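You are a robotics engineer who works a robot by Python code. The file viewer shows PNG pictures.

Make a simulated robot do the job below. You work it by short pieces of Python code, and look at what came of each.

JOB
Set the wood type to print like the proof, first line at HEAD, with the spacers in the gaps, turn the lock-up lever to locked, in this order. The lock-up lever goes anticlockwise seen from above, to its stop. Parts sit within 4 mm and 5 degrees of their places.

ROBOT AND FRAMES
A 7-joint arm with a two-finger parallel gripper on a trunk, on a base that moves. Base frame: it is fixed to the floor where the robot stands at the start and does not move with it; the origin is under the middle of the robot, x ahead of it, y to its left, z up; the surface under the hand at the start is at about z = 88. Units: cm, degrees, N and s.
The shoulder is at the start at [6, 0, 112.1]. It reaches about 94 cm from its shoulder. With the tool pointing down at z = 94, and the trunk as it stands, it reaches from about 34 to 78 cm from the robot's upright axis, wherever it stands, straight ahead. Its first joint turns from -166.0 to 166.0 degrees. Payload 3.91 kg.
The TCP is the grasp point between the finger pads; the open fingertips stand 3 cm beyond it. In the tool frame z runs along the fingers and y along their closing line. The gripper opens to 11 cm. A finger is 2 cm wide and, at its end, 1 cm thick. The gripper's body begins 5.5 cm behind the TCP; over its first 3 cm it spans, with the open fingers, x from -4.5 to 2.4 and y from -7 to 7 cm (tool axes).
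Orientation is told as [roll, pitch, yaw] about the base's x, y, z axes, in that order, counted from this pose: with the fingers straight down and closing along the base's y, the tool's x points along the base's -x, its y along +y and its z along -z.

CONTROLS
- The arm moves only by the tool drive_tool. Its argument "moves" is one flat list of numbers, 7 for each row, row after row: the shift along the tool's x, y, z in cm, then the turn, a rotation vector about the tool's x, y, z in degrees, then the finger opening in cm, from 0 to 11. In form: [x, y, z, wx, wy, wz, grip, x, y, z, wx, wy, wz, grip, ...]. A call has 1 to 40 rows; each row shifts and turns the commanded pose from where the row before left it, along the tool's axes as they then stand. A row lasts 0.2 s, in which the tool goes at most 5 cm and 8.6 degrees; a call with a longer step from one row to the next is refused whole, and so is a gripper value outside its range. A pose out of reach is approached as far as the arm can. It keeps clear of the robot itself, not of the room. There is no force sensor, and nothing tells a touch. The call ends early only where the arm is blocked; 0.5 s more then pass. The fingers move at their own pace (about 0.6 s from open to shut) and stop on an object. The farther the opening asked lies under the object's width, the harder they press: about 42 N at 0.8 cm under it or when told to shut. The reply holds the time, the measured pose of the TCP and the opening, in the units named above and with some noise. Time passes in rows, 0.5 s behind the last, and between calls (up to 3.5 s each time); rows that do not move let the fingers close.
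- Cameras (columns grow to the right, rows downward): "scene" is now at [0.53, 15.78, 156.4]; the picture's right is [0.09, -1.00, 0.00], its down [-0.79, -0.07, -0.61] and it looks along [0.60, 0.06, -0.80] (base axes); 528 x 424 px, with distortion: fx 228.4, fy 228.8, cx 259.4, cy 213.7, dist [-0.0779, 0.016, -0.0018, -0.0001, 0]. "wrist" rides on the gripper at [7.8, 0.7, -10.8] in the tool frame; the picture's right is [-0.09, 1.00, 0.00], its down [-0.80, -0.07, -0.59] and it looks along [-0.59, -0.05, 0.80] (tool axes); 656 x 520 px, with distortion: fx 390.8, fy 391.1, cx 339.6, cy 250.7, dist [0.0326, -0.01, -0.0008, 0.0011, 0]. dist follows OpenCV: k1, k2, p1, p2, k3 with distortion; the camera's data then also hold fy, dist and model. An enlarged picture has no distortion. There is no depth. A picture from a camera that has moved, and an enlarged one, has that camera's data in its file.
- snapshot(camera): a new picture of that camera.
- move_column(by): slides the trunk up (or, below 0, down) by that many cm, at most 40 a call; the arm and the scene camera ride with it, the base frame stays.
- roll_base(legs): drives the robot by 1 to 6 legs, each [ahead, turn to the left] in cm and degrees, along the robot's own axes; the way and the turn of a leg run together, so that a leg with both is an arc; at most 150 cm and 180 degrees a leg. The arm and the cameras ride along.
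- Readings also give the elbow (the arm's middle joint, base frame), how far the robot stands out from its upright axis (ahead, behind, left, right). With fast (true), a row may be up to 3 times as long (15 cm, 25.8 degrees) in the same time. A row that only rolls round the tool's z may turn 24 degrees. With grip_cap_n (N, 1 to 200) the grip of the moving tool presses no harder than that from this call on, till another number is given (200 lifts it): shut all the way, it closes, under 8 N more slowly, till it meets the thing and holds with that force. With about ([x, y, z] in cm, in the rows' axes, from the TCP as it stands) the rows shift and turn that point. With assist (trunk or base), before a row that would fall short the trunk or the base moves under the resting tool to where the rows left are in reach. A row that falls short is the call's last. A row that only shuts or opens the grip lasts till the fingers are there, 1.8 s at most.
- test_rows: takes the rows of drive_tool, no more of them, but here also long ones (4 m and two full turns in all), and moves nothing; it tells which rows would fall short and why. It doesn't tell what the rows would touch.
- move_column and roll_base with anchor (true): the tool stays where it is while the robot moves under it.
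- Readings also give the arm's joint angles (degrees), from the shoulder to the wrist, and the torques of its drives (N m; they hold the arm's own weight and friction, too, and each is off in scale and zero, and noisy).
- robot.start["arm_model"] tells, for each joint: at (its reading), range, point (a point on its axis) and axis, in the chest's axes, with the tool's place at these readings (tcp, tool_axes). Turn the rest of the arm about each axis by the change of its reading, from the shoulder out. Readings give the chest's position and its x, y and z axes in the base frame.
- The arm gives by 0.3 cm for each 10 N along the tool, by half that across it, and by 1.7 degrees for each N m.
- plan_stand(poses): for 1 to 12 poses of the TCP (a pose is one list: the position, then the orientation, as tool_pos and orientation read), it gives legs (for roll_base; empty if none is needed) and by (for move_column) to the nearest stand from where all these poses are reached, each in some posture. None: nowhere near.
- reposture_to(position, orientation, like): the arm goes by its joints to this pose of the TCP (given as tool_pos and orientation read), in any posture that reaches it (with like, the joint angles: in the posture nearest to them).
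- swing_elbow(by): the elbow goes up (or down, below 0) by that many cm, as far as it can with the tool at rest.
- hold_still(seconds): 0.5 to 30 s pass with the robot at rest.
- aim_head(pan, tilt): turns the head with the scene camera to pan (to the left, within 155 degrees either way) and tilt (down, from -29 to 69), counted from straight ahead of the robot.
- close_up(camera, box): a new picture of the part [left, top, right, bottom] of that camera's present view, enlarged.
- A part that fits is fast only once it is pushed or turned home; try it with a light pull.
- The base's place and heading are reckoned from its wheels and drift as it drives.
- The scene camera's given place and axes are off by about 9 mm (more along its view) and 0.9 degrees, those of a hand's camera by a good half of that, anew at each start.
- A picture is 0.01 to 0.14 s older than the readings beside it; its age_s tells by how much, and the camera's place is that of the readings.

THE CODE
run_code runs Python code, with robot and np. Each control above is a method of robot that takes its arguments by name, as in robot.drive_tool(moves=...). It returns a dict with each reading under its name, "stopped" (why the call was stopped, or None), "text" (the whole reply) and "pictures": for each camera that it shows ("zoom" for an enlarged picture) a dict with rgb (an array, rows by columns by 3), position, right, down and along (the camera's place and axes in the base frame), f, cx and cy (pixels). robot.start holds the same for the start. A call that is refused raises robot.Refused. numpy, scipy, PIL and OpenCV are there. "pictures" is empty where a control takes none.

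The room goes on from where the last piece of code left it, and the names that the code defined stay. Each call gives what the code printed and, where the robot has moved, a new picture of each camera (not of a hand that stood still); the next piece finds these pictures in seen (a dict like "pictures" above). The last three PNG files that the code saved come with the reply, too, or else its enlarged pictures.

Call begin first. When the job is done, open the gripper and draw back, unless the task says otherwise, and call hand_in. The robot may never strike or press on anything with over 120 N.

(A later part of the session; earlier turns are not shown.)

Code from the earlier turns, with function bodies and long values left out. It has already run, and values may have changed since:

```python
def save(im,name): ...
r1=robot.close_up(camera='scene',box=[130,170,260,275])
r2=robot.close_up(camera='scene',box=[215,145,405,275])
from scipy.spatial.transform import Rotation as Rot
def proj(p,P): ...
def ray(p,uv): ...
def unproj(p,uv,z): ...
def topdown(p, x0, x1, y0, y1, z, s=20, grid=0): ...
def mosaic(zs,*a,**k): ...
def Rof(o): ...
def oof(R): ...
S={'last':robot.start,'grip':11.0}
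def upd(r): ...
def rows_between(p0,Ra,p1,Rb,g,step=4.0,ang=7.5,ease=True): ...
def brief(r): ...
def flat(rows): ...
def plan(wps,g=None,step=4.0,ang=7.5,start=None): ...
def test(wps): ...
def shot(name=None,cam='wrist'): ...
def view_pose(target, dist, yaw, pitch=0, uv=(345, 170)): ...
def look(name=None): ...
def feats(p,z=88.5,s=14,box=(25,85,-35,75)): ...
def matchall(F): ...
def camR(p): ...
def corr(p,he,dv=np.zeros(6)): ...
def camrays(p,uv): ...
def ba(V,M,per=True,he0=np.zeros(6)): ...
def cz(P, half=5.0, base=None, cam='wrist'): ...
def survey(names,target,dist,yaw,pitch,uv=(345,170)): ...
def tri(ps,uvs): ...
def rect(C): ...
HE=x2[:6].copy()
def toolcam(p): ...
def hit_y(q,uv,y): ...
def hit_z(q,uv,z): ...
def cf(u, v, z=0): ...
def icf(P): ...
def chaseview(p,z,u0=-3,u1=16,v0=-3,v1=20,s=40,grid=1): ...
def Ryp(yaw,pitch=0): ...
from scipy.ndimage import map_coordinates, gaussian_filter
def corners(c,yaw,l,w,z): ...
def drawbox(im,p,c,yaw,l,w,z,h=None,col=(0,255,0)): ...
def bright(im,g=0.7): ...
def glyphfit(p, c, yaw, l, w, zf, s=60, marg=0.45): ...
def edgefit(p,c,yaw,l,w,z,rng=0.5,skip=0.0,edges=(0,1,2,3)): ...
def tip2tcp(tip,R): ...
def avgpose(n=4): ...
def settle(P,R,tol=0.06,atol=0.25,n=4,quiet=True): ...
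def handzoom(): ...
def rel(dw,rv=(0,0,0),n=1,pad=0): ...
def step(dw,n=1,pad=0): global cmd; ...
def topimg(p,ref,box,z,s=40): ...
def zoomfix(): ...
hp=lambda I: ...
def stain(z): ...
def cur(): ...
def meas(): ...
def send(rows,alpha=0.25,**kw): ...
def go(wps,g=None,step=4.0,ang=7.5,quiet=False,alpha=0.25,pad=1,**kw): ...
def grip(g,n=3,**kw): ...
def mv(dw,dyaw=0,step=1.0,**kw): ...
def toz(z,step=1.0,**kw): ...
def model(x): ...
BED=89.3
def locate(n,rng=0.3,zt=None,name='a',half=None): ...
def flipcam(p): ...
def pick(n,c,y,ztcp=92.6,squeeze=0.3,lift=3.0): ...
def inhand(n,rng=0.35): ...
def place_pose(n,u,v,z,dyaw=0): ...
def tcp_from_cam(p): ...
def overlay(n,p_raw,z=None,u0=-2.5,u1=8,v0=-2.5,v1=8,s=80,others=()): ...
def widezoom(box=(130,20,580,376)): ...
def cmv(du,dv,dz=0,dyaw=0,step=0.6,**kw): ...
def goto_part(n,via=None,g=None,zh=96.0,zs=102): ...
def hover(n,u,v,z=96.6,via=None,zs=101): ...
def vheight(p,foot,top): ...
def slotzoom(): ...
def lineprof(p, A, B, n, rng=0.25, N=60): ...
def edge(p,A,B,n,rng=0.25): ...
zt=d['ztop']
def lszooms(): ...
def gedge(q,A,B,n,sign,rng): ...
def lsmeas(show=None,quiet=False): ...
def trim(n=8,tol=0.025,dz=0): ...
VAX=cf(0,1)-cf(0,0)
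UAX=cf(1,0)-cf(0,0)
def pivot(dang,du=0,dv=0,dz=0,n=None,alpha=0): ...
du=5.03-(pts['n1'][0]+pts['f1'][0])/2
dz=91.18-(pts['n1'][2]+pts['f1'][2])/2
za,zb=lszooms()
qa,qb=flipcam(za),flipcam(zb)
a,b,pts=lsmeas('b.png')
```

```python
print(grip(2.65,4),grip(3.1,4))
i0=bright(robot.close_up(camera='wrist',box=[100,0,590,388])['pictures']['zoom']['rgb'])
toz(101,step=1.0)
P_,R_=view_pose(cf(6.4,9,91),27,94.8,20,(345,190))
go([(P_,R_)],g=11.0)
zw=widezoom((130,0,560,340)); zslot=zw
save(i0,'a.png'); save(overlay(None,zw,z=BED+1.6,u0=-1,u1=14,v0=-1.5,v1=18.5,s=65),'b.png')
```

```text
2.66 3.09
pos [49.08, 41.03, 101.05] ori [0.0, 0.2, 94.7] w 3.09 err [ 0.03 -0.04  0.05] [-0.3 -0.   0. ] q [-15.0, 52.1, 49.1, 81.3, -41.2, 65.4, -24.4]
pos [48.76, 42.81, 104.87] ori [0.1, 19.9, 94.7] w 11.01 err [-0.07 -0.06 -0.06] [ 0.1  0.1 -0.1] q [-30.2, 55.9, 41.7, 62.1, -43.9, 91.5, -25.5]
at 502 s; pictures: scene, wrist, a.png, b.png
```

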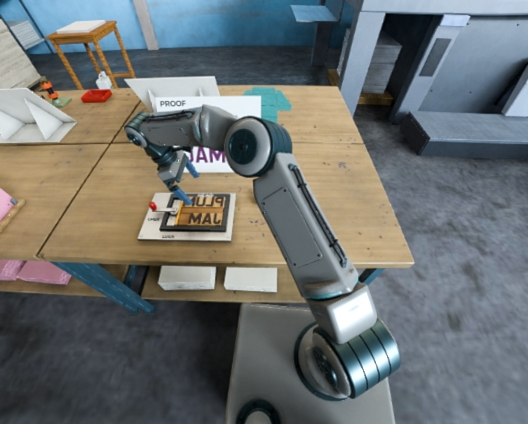

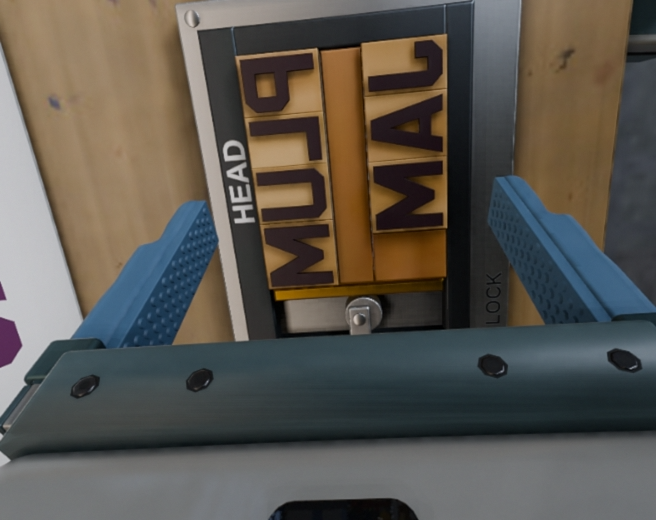

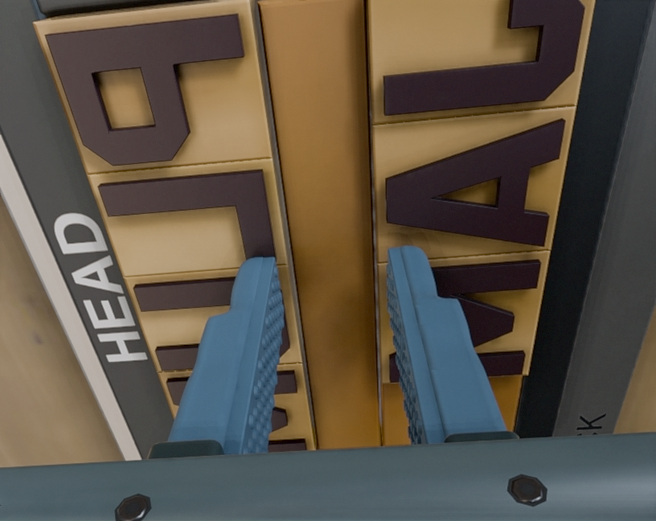

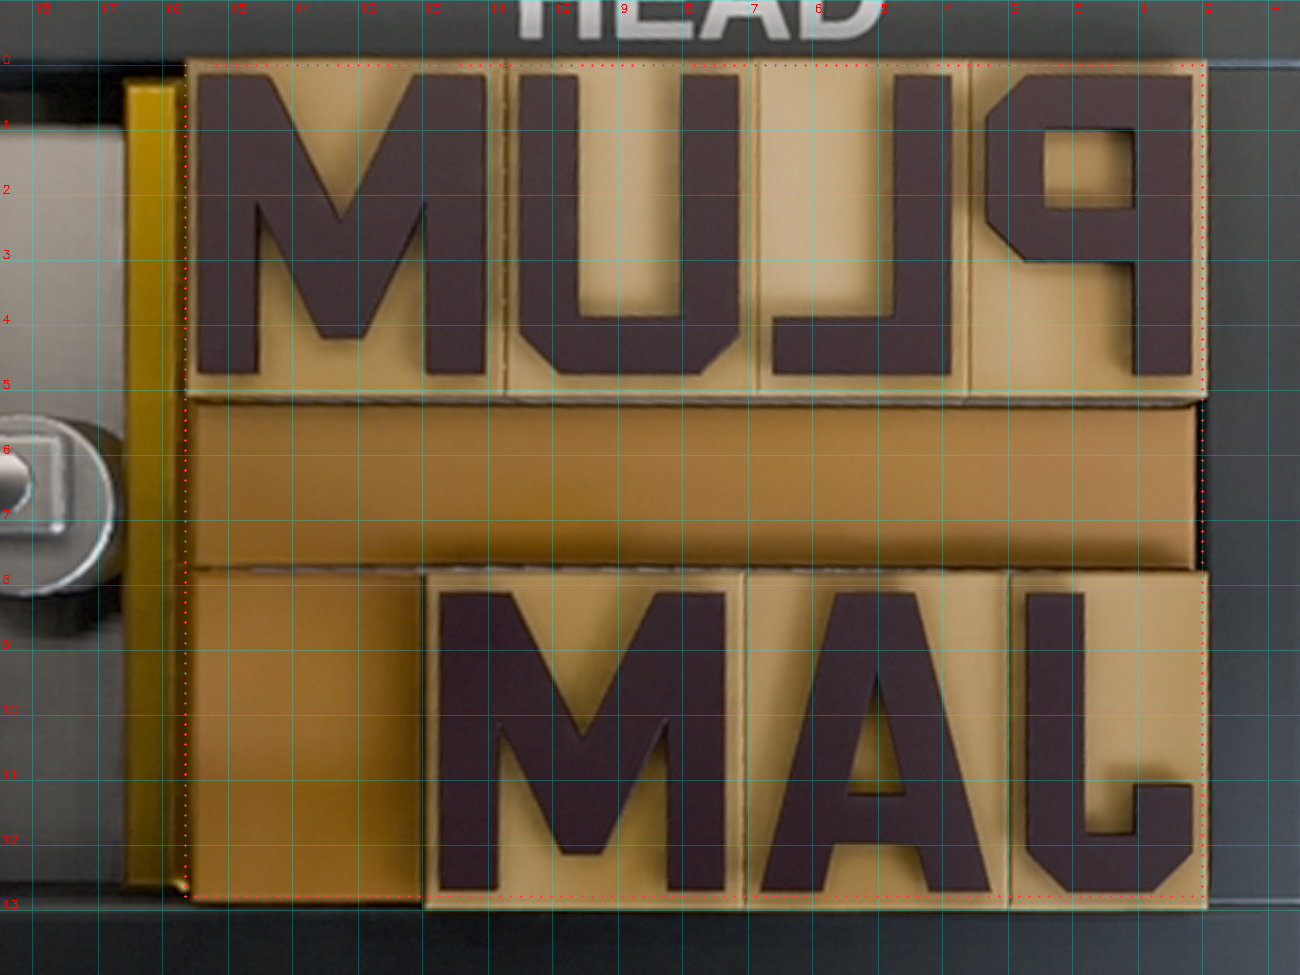

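```python
go([view_pose([47.5,55,92],29,94.8,8,(345,200))])
look(); la=cz([47.5,56,92],half=7.5)
go([view_pose([47.5,54,92],29,10,0,(345,220))])
look(); lb=cz([47.5,56,92],half=7.5); lc=cz(cf(6.4,9,91),half=8)
save(np.hstack([bright(la['rgb']),bright(lb['rgb'])]),'a.png'); save(bright(lc['rgb']),'b.png')
```

```text
pos [47.81, 50.92, 107.51] ori [-0.2, 8.1, 94.9] w 11.01 err [0.04 0.12 0.24] [-0.1 -0.2  0.1] q [-36.1, 59.6, 44.0, 48.1, -40.9, 90.1, -27.1]
pos [40.12, 52.89, 105.72] ori [-0.2, -0.1, 9.9] w 11.01 err [ 0.09  0.01 -0.07] [-0.2 -0.1 -0.1] q [-38.8, 48.5, 34.5, 69.0, -27.1, 70.3, 63.2]
at 507 s; pictures: scene, wrist, a.png, b.png
```

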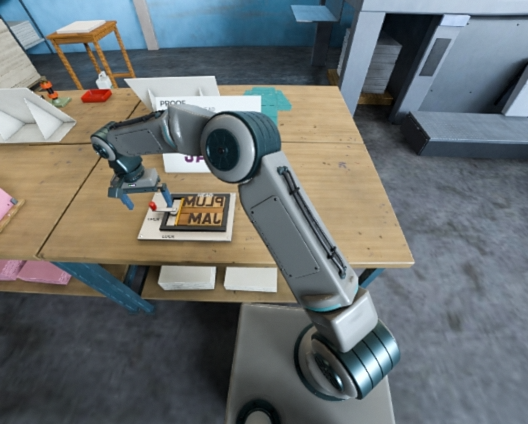

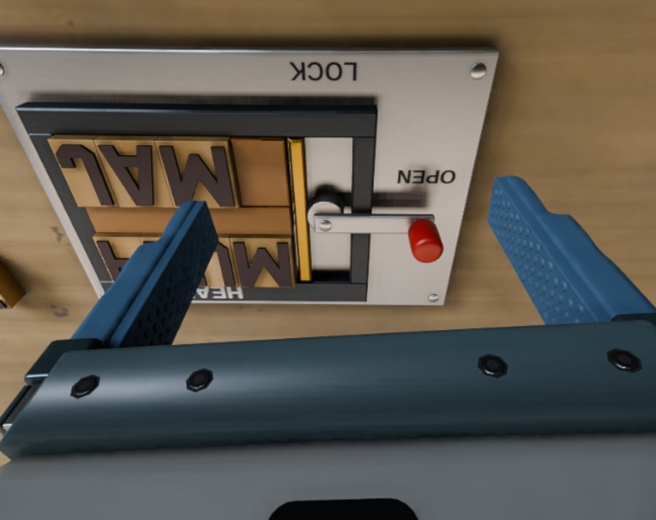

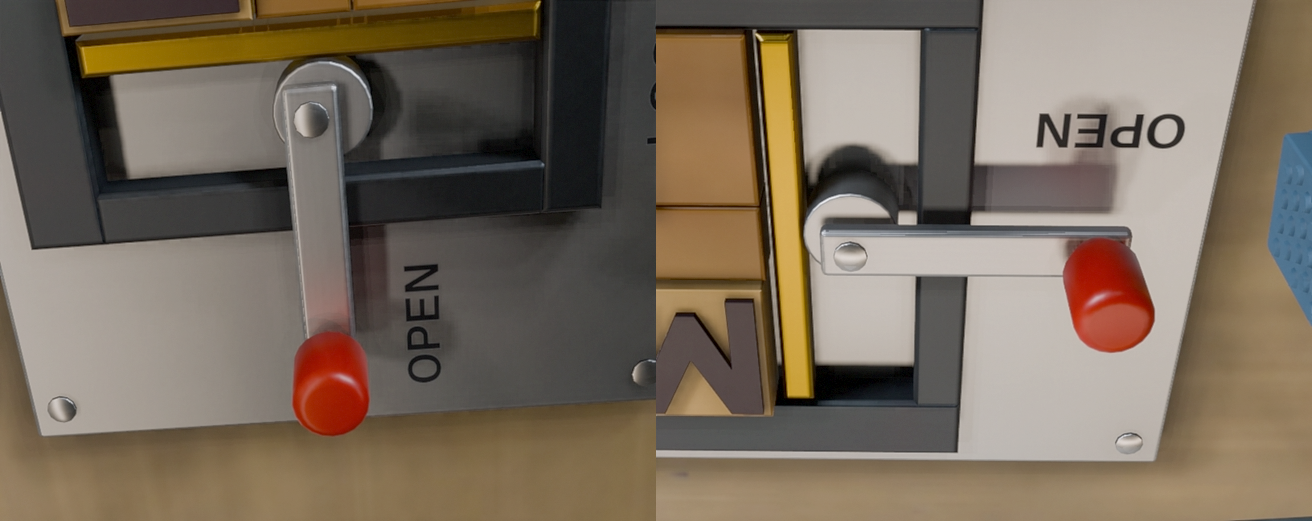

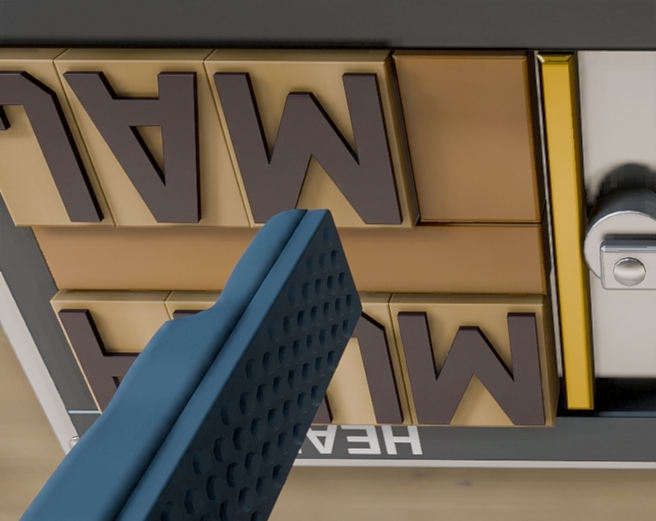

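```python
piv,e1=tri([la,lb],[(311,120),(194,256)]); kt,e2=tri([la,lb],[(332,408),(463,326)])
cn,e3=tri([la,lb],[(285,88),(167,275)]); cn2,e4=tri([la,lb],[(337,83),(166,232)])
print('pivot',piv.round(2),round(e1,2),icf(piv).round(2),'knob top',kt.round(2),round(e2,2),icf(kt).round(2),'arm corners',cn.round(2),cn2.round(2),e3,e4)
print('r',np.linalg.norm((kt-piv)[:2]),'ang',np.degrees(np.arctan2(*(kt-piv)[[1,0]])))
print('knob dia',np.linalg.norm(np.diff(unproj(la,[(293,397),(370,397)],kt[2]-0.3),axis=0)))
print('arm end',icf(unproj(lb,[(474,232)],cn[2])).round(2))
for pt in [0,8,12]:
    wps=[]
    for a in [0,0,30,60,90,110]:
        th=np.radians(94.8+a); r_=np.linalg.norm((kt-piv)[:2]); k=piv[:2]+r_*np.array([np.cos(th),np.sin(th)])
        wps.append(([*k,102 if not wps else 95.7],Ryp(94.8+a,-pt)))
    print(pt,test(wps))
```

```text
pivot [48.05 52.06 91.45] 0.01 [ 6.39 18.27] knob top [47.41 59.29 94.79] 0.03 [ 6.41 25.52] arm corners [48.78 51.26 91.43] [47.37 51.15 91.29] 0.046867970258756504 0.048522316389750186
r 7.250367029899742 ang 95.01092181488605
knob dia 2.1522753650230806
arm end [[ 7.26 26.33]]
0 every row is in reach
8 every row is in reach
12 every row is in reach
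at 507 s; pictures: scene, wrist
```

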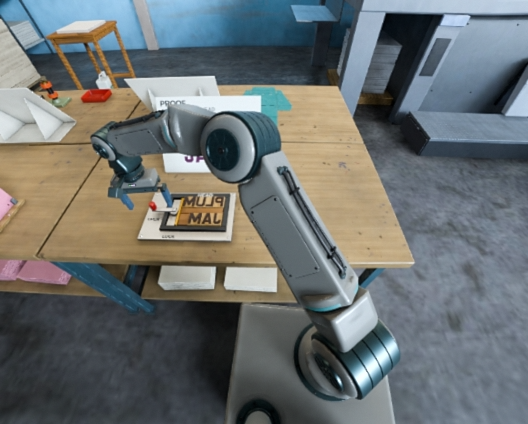

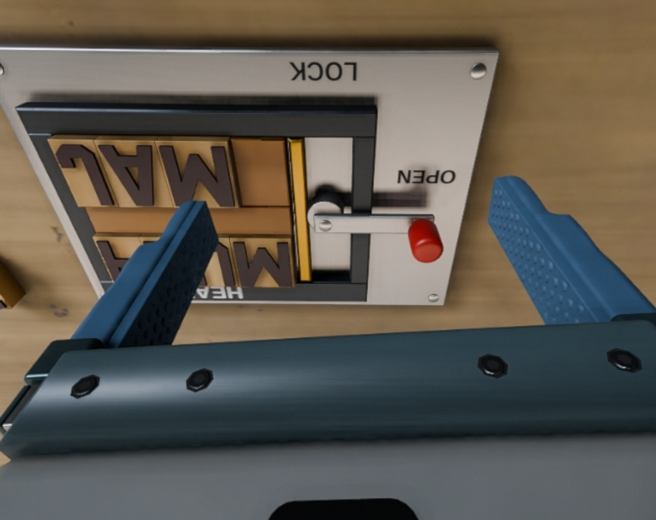

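```python
RK=7.25
def lev(a,z=95.4):
    th=np.radians(95.0+a); return np.array([piv[0]+RK*np.cos(th),piv[1]+RK*np.sin(th),z]),Ryp(95.0+a)
go([([44,55,104],Ryp(60)),lev(0,102)],g=4.2); go([lev(0,99)],step=1.5)
upd(robot.hold_still(seconds=0.5)); zw=dict(robot.close_up(camera='wrist',box=[130,0,560,340])['pictures']['zoom'])
q=flipcam(zw); 
save(np.hstack([bright(topdown(q,-8,4,-4,4,94.8-99,s=60,grid=1)),bright(topdown(q,-8,4,-4,4,91.35-99,s=60,grid=1))]),'a.png')
```

```text
pos [47.14, 59.13, 101.93] ori [-0.1, 0.0, 95.1] w 4.2 err [-0.28 -0.16 -0.07] [ 0.  -0.1  0.1] q [-46.3, 72.3, 43.1, 26.8, -40.8, 87.5, -30.7]
pos [47.36, 59.4, 99.16] ori [-0.2, -0.1, 95.0] w 4.2 err [-0.06  0.11  0.16] [ 0.1 -0.2 -0. ] q [-46.3, 74.3, 42.4, 27.2, -40.8, 85.0, -30.6]
at 512 s; pictures: scene, wrist, a.png
```

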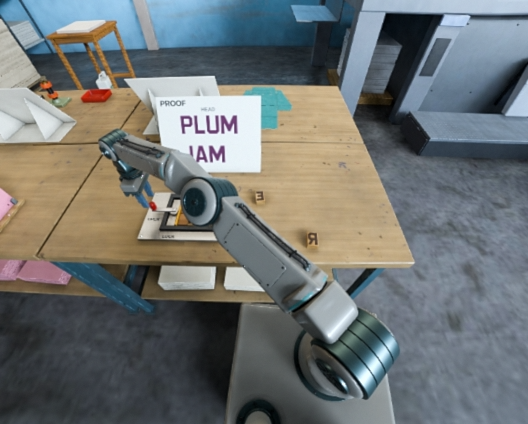

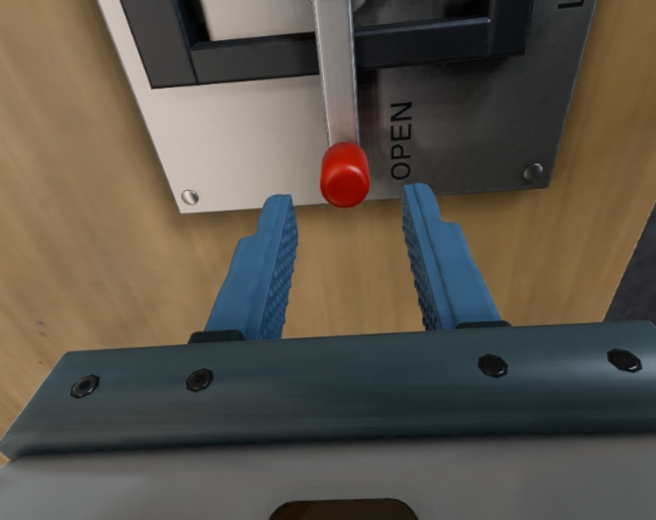

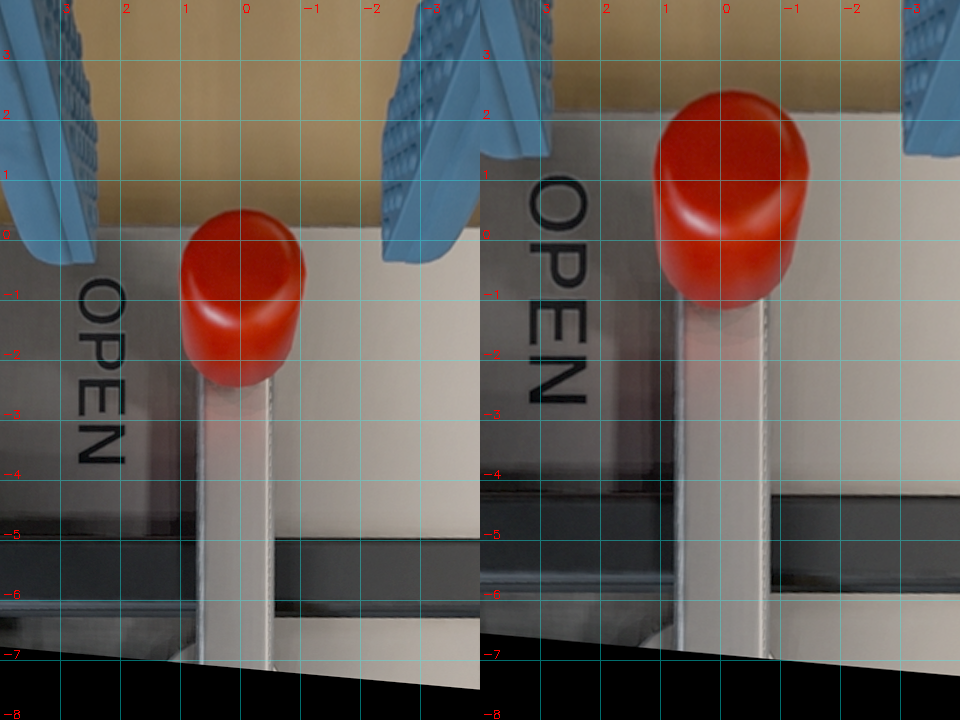

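```python
piv=piv-0.22*VAX-0.1*UAX
go([lev(0,95.4)],step=1.0)
print(grip(2.7),grip(2.3),grip(1.85))
LA={'a':0.0}
def turn(a1,step=2.5):
    a0=LA['a']; n=max(1,int(np.ceil(abs(a1-a0)/step))); p,R=cur(); rows=[]
    for i in range(1,n+1):
        p1,R1=lev(a0+(a1-a0)*i/n); rows.append(list(R.T@(p1-p))+list(np.degrees(Rot.from_matrix(R.T@R1).as_rotvec()))+[S['grip']]); p,R=p1,R1
    r=send(rows+[[0,0,0,0,0,0,S['grip']]],alpha=0); LA['a']=a1
    pm,Rm=meas(); am=np.degrees(np.arctan2(*(pm-piv)[[1,0]]))%360-95
    print(f"cmd {a1:.1f} meas {am:.1f} err {S['err'][0].round(2)} {S['err'][1].round(1)} w {r['width']} tq {r['joint torques']}")
def levview():
    upd(robot.hold_still(seconds=0.5)); zw=dict(robot.close_up(camera='wrist',box=[130,0,560,340])['pictures']['zoom']); return zw
ims=[bright(levview()['rgb'])]
for a in [15,30,45]: turn(a)
ims.append(bright(levview()['rgb'])); save(np.hstack(ims),'a.png')
```

```text
pos [47.62, 59.08, 95.27] ori [-0.2, -0.1, 95.0] w 4.2 err [ 0.09  0.   -0.13] [ 0.1 -0.2 -0. ] q [-45.0, 75.7, 41.6, 31.1, -40.8, 80.5, -29.7]
2.68 2.33 2.15
cmd 15.0 meas 14.0 err [ 0.09  0.12 -0.15] [-0.2 -0.2  0.1] w 2.15 tq [1.59, -25.27, 3.68, -5.51, 0.29, 0.99, -0.06]
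cmd 30.0 meas 28.8 err [ 0.13  0.08 -0.1 ] [ 0.2 -0.2  0.1] w 2.16 tq [2.12, -25.87, 4.08, -6.81, -0.08, 1.08, -0.08]
cmd 45.0 meas 44.4 err [ 0.13 -0.    0.  ] [ 0.2 -0.3 -0.1] w 2.17 tq [2.03, -25.09, 4.71, -6.05, 0.09, 0.81, -0.08]
at 522 s; pictures: scene, wrist, a.png
```

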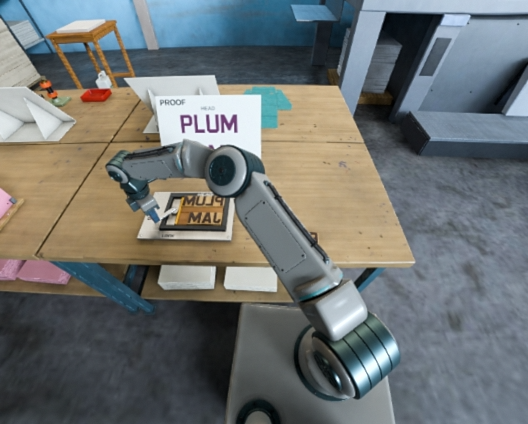

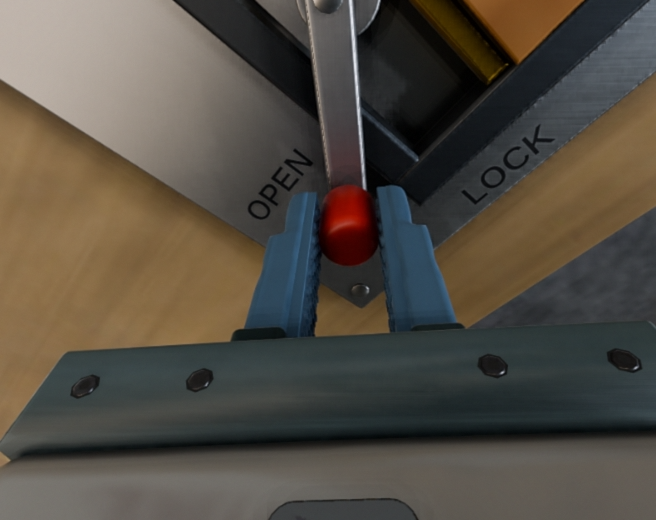

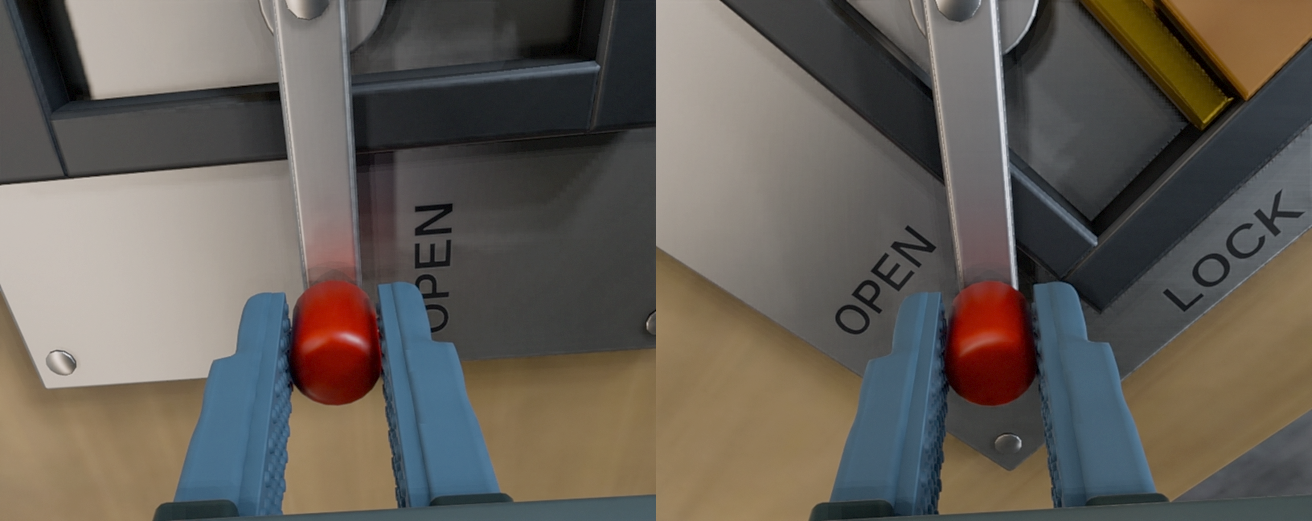

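```python
def levang(zw=None):
    zw=zw or levview(); q=corr(zw,HE); th=np.radians(95+LA['a'])
    rd=np.array([np.cos(th),np.sin(th),0]); tg=np.array([-rd[1],rd[0],0]); P0=np.array([piv[0],piv[1]+0.2,91.3])
    m=[]
    for r0 in [1.9,5.0]:
        o,g,val=lineprof(q,P0+rd*(r0-0.4),P0+rd*(r0+0.4),tg,rng=1.4,N=20)
        g=gaussian_filter(g,3); k=int(round(1.48/0.005)); s=g[:-k]*g[k:]; i=s.argmax(); m.append((o[i]+o[i+k])/2)
    return LA['a']+np.degrees(np.arctan2(m[1]-m[0],3.1)),np.round(m,2),zw
print(levang()[:2])
for a in [60,72,78,84]:
    turn(a); la_,m,zw=levang(); print('  lever',round(la_,1),m)
save(chaseview(corr(zw,HE),91.3,4,18,10,26,s=55),'a.png')
```

```text
(np.float64(49.243202757619045), array([0.07, 0.3 ]))
cmd 60.0 meas 59.3 err [ 0.12  0.03 -0.11] [0.1 0.  0.1] w 2.17 tq [2.49, -24.86, 5.16, -6.25, -0.1, 0.8, -0.08]
  lever 59.5 [-0.04 -0.06]
cmd 72.0 meas 71.4 err [ 0.15  0.05 -0.03] [ 0.1 -0.  -0.1] w 2.17 tq [0.22, -25.88, 7.56, -5.87, 0.61, 0.04, -0.09]
  lever 71.1 [0.1  0.05]
cmd 78.0 meas 78.6 err [ 0.17 -0.1   0.04] [ 0.1  0.1 -0.1] w 2.17 tq [-0.29, -24.98, 8.28, -5.09, 0.89, 0.5, -0.13]
  lever 76.6 [0.08 0.01]
cmd 84.0 meas 83.8 err [ 0.02  0.02 -0.11] [ 0.1 -0.   0.1] w 2.16 tq [0.63, -24.75, 7.82, -5.71, 0.45, 0.59, -0.07]
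  lever 84.7 [0.11 0.15]
at 530 s; pictures: scene, wrist, a.png
```

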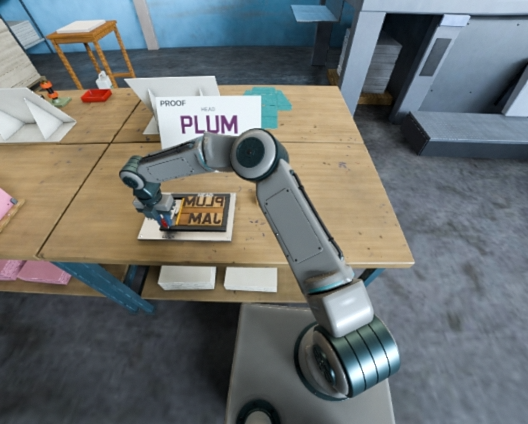

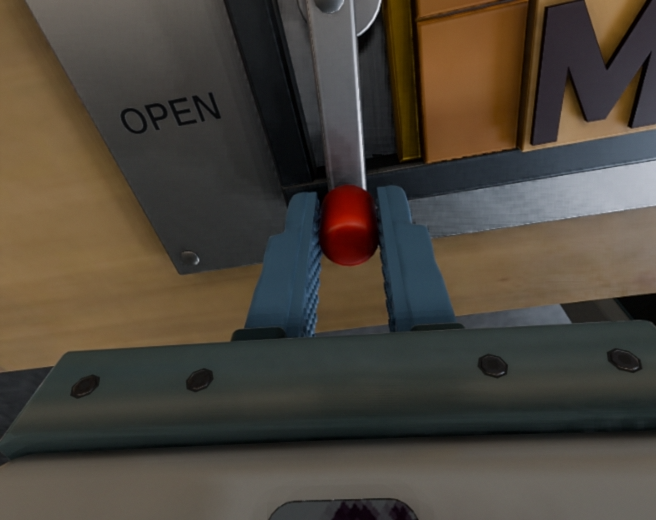

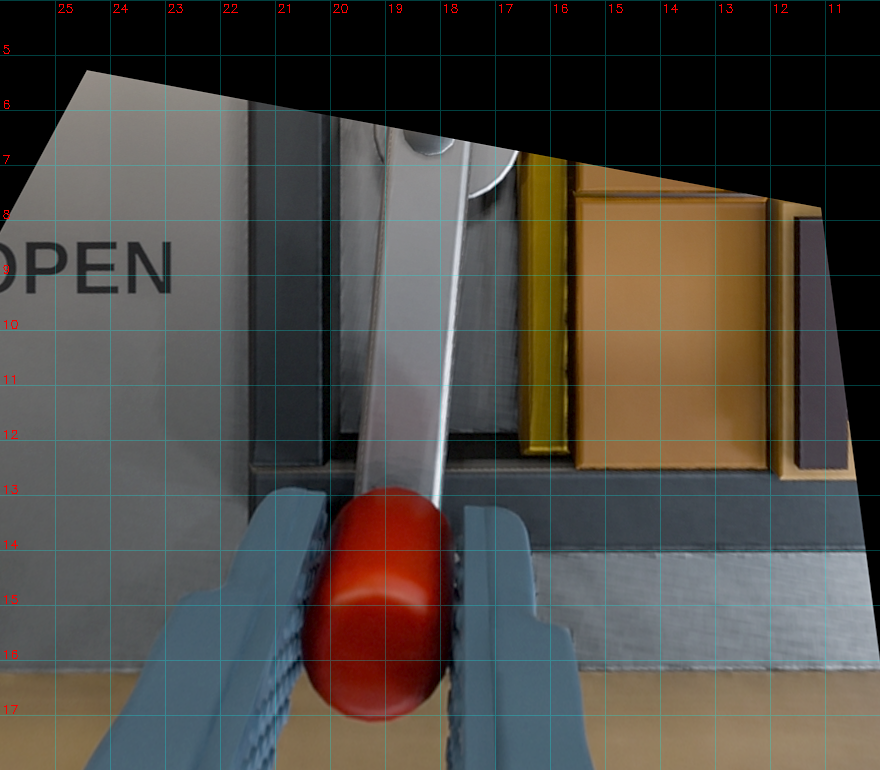

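```python
ims=[]
for a in [86,88,90,92,93.5]:
    turn(a,step=1.0); la_,m,zw=levang(); print('  lever',round(la_,1),m)
    ims.append(chaseview(corr(zw,HE),91.3,5.5,17.5,13.5,22.5,s=42))
    if np.linalg.norm(S['err'][0][:2])>0.45: break
save(np.hstack(ims),'a.png')
```

```text
cmd 86.0 meas 87.2 err [ 0.08 -0.15  0.06] [ 0.1 -0.3 -0.1] w 2.16 tq [0.66, -25.2, 7.76, -5.47, 0.52, 0.39, -0.11]
  lever 87.6 [0.   0.09]
cmd 88.0 meas 89.4 err [ 0.03 -0.17 -0.2 ] [ 0.  -0.3 -0.1] w 2.16 tq [1.71, -25.44, 7.78, -6.16, 0.16, 0.29, -0.13]
  lever 90.6 [0.04 0.18]
cmd 90.0 meas 88.1 err [-0.    0.24 -0.02] [ 0.2 -0.2 -0.5] w 2.16 tq [2.35, -24.52, 6.82, -4.31, 0.56, 1.59, -0.18]
  lever 89.9 [0.11 0.1 ]
cmd 92.0 meas 88.2 err [-0.01  0.48 -0.01] [ 0.4 -0.2 -0.1] w 2.15 tq [2.78, -22.41, 5.4, -3.68, 0.51, 2.23, -0.24]
  lever 89.9 [-0.09 -0.21]
at 535 s; pictures: scene, wrist, a.png
```

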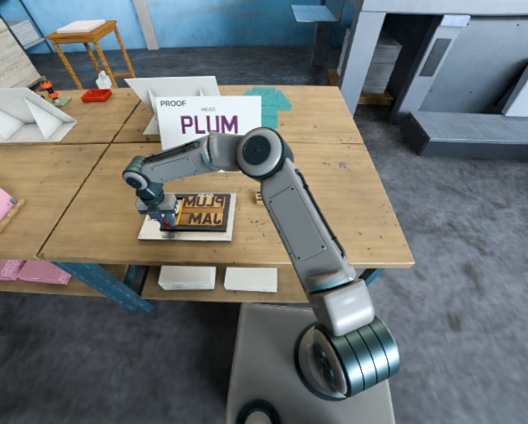

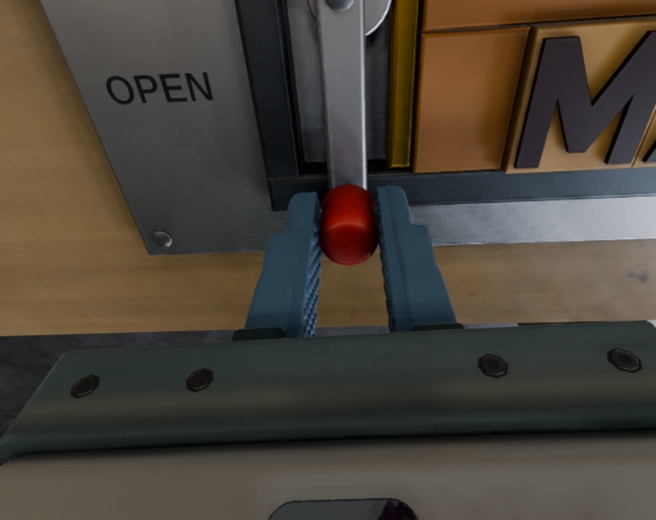

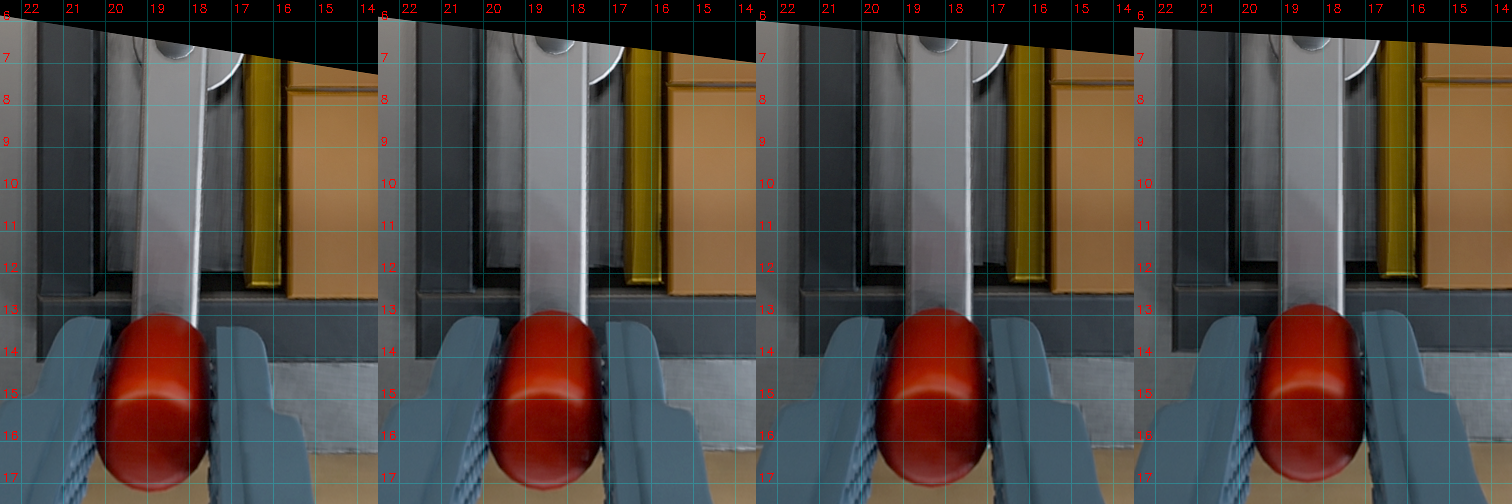

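```python
turn(94,step=1.0); la_,m,zw=levang(); print('  lever',round(la_,1),m); i0=chaseview(corr(zw,HE),91.3,5.5,17.5,13.5,22.5,s=42)
if la_<91.5:
    turn(90,step=1.0); print(grip(2.5),grip(4.0)); 
    la_,m,zw=levang(); print('  lever',round(la_,1),m); i1=chaseview(corr(zw,HE),91.3,5.5,17.5,13.5,22.5,s=42)
    toz(103,step=1.5,alpha=0)
    save(np.hstack([i0,i1]),'a.png')
```

```text
cmd 94.0 meas 88.2 err [-0.04  0.73 -0.01] [ 0.5 -0.2  0. ] w 2.2 tq [5.41, -22.55, 4.02, -2.27, 0.6, 3.52, -0.18]
  lever 90.5 [-0.16 -0.35]
cmd 90.0 meas 88.1 err [-0.03  0.24  0.  ] [0.1 0.1 0.2] w 2.18 tq [2.87, -23.94, 5.72, -4.95, 0.48, 1.79, -0.01]
2.55 3.94
  lever 89.8 [0.04 0.03]
pos [41.06, 51.23, 103.07] ori [0.0, -0.1, -174.8] w 3.94 err [0.12 0.01 0.07] [-0.   0.1  0.2] q [-24.9, 59.0, 60.7, 73.3, -50.4, 75.4, -100.7]
at 543 s; pictures: scene, wrist, a.png
```

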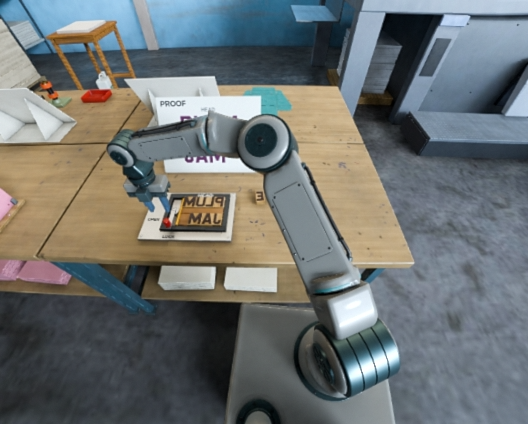

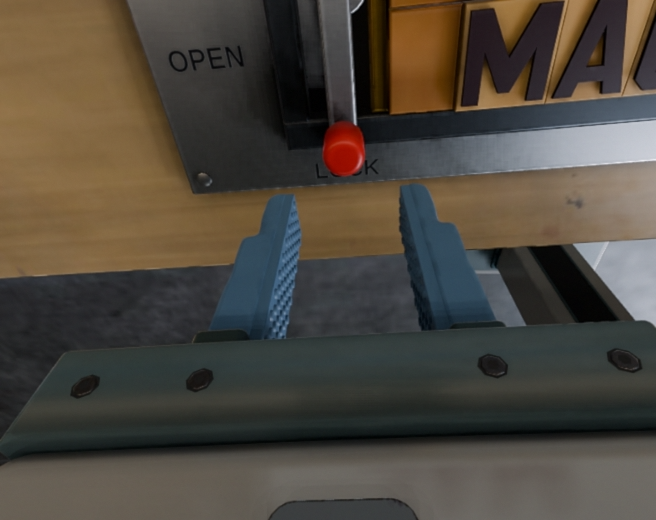

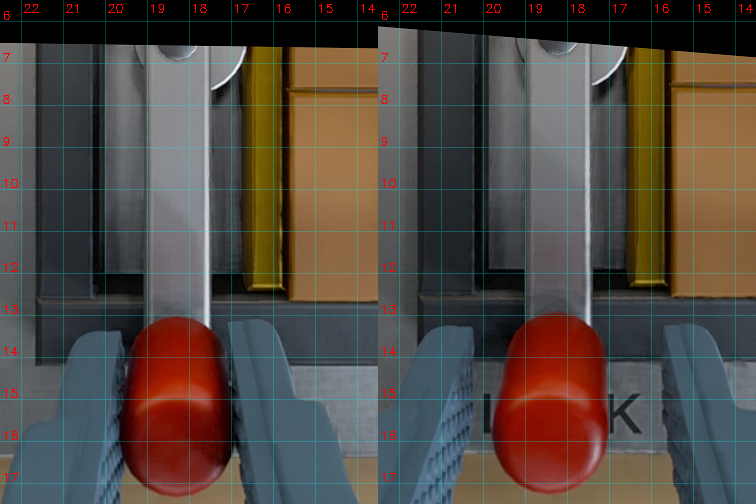

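```python
P_,R_=view_pose(cf(7,10.5,91),33,94.8,15,(345,185))
go([([42,48,108],Ryp(150)),(P_,R_)],g=11.0)
zw=widezoom((130,0,560,340))
im=chaseview(corr(zw,HE),BED+2.05,-3,17,-2.5,23,s=34,grid=0)
save(np.hstack([overlay(None,zw,z=BED+2.05,u0=-3,u1=17,v0=-2.5,v1=23,s=34),im[:,::-1]]),'a.png')
go([([48,25,116],Ryp(50)),([47.5,-7.4,121],Ryp(0))])
upd(robot.hold_still(seconds=2))
z1=robot.close_up(camera='scene',box=[130,170,260,275])['pictures']['zoom']
z2=robot.close_up(camera='scene',box=[215,145,405,275])['pictures']['zoom']
save(np.hstack([z1['rgb'],r1['pictures']['zoom']['rgb']]),'b.png'); save(np.hstack([z2['rgb'],r2['pictures']['zoom']['rgb']]),'c.png')
```

```text
pos [48.18, 42.06, 110.67] ori [0.3, 15.3, 94.7] w 10.95 err [ 0.02 -0.12 -0.16] [-0.3  0.3 -0.2] q [-27.9, 48.7, 41.6, 64.2, -38.0, 90.9, -28.3]
pos [47.5, -7.55, 121.03] ori [0.2, 0.1, 0.1] w 10.95 err [ 0.   -0.15  0.03] [0.2 0.1 0.1] q [30.3, 6.7, 21.8, 103.1, -2.6, 70.9, -7.8]
at 553 s; pictures: scene, wrist, a.png, b.png, c.png
```

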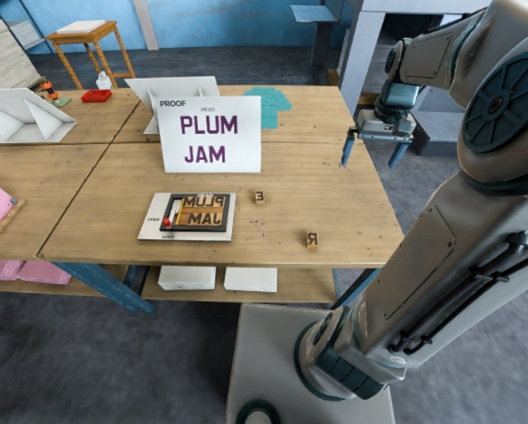

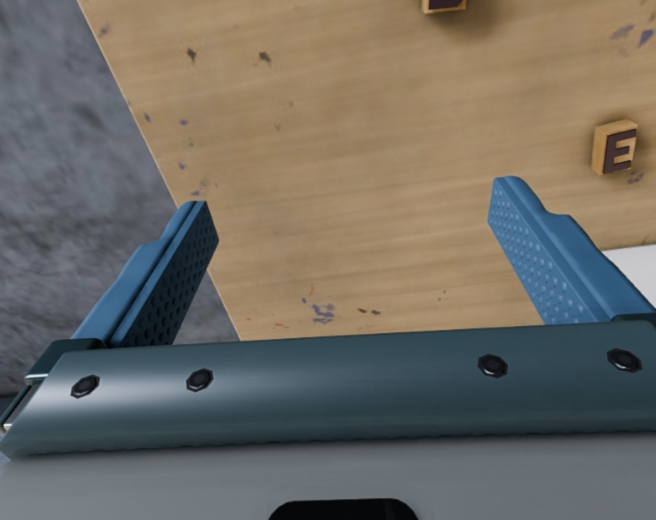

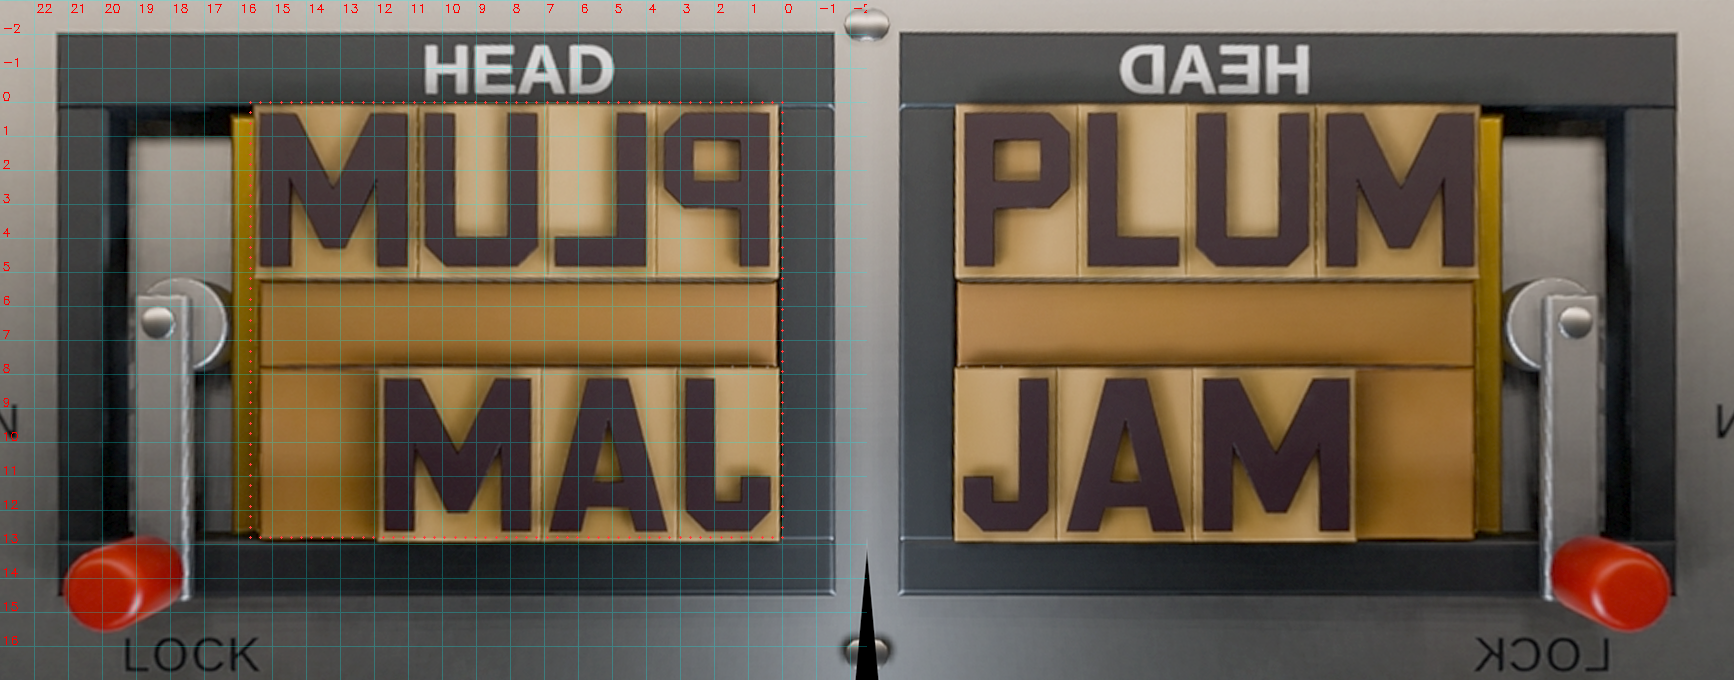

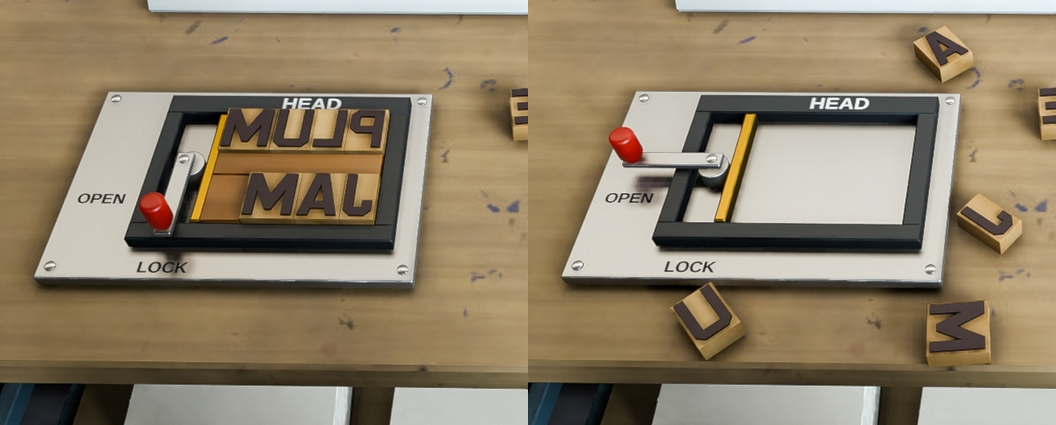

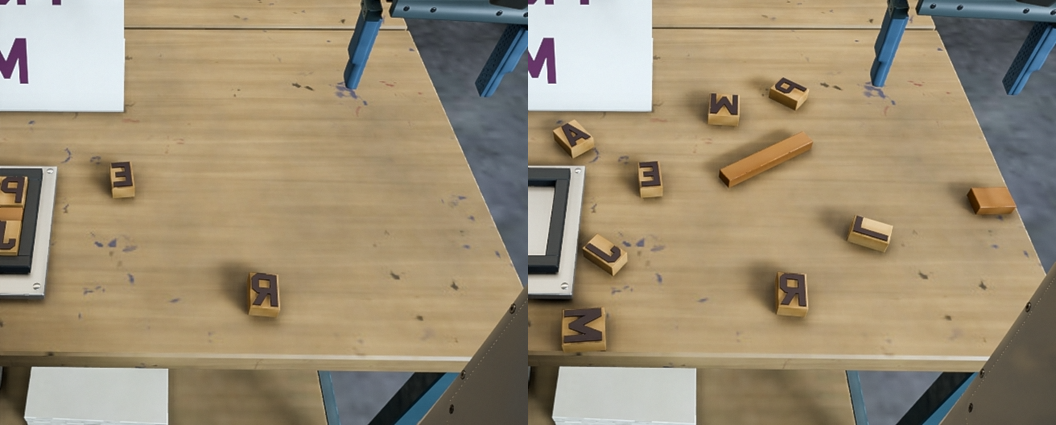

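Request:
hand_in()

```text
Handed in.
```

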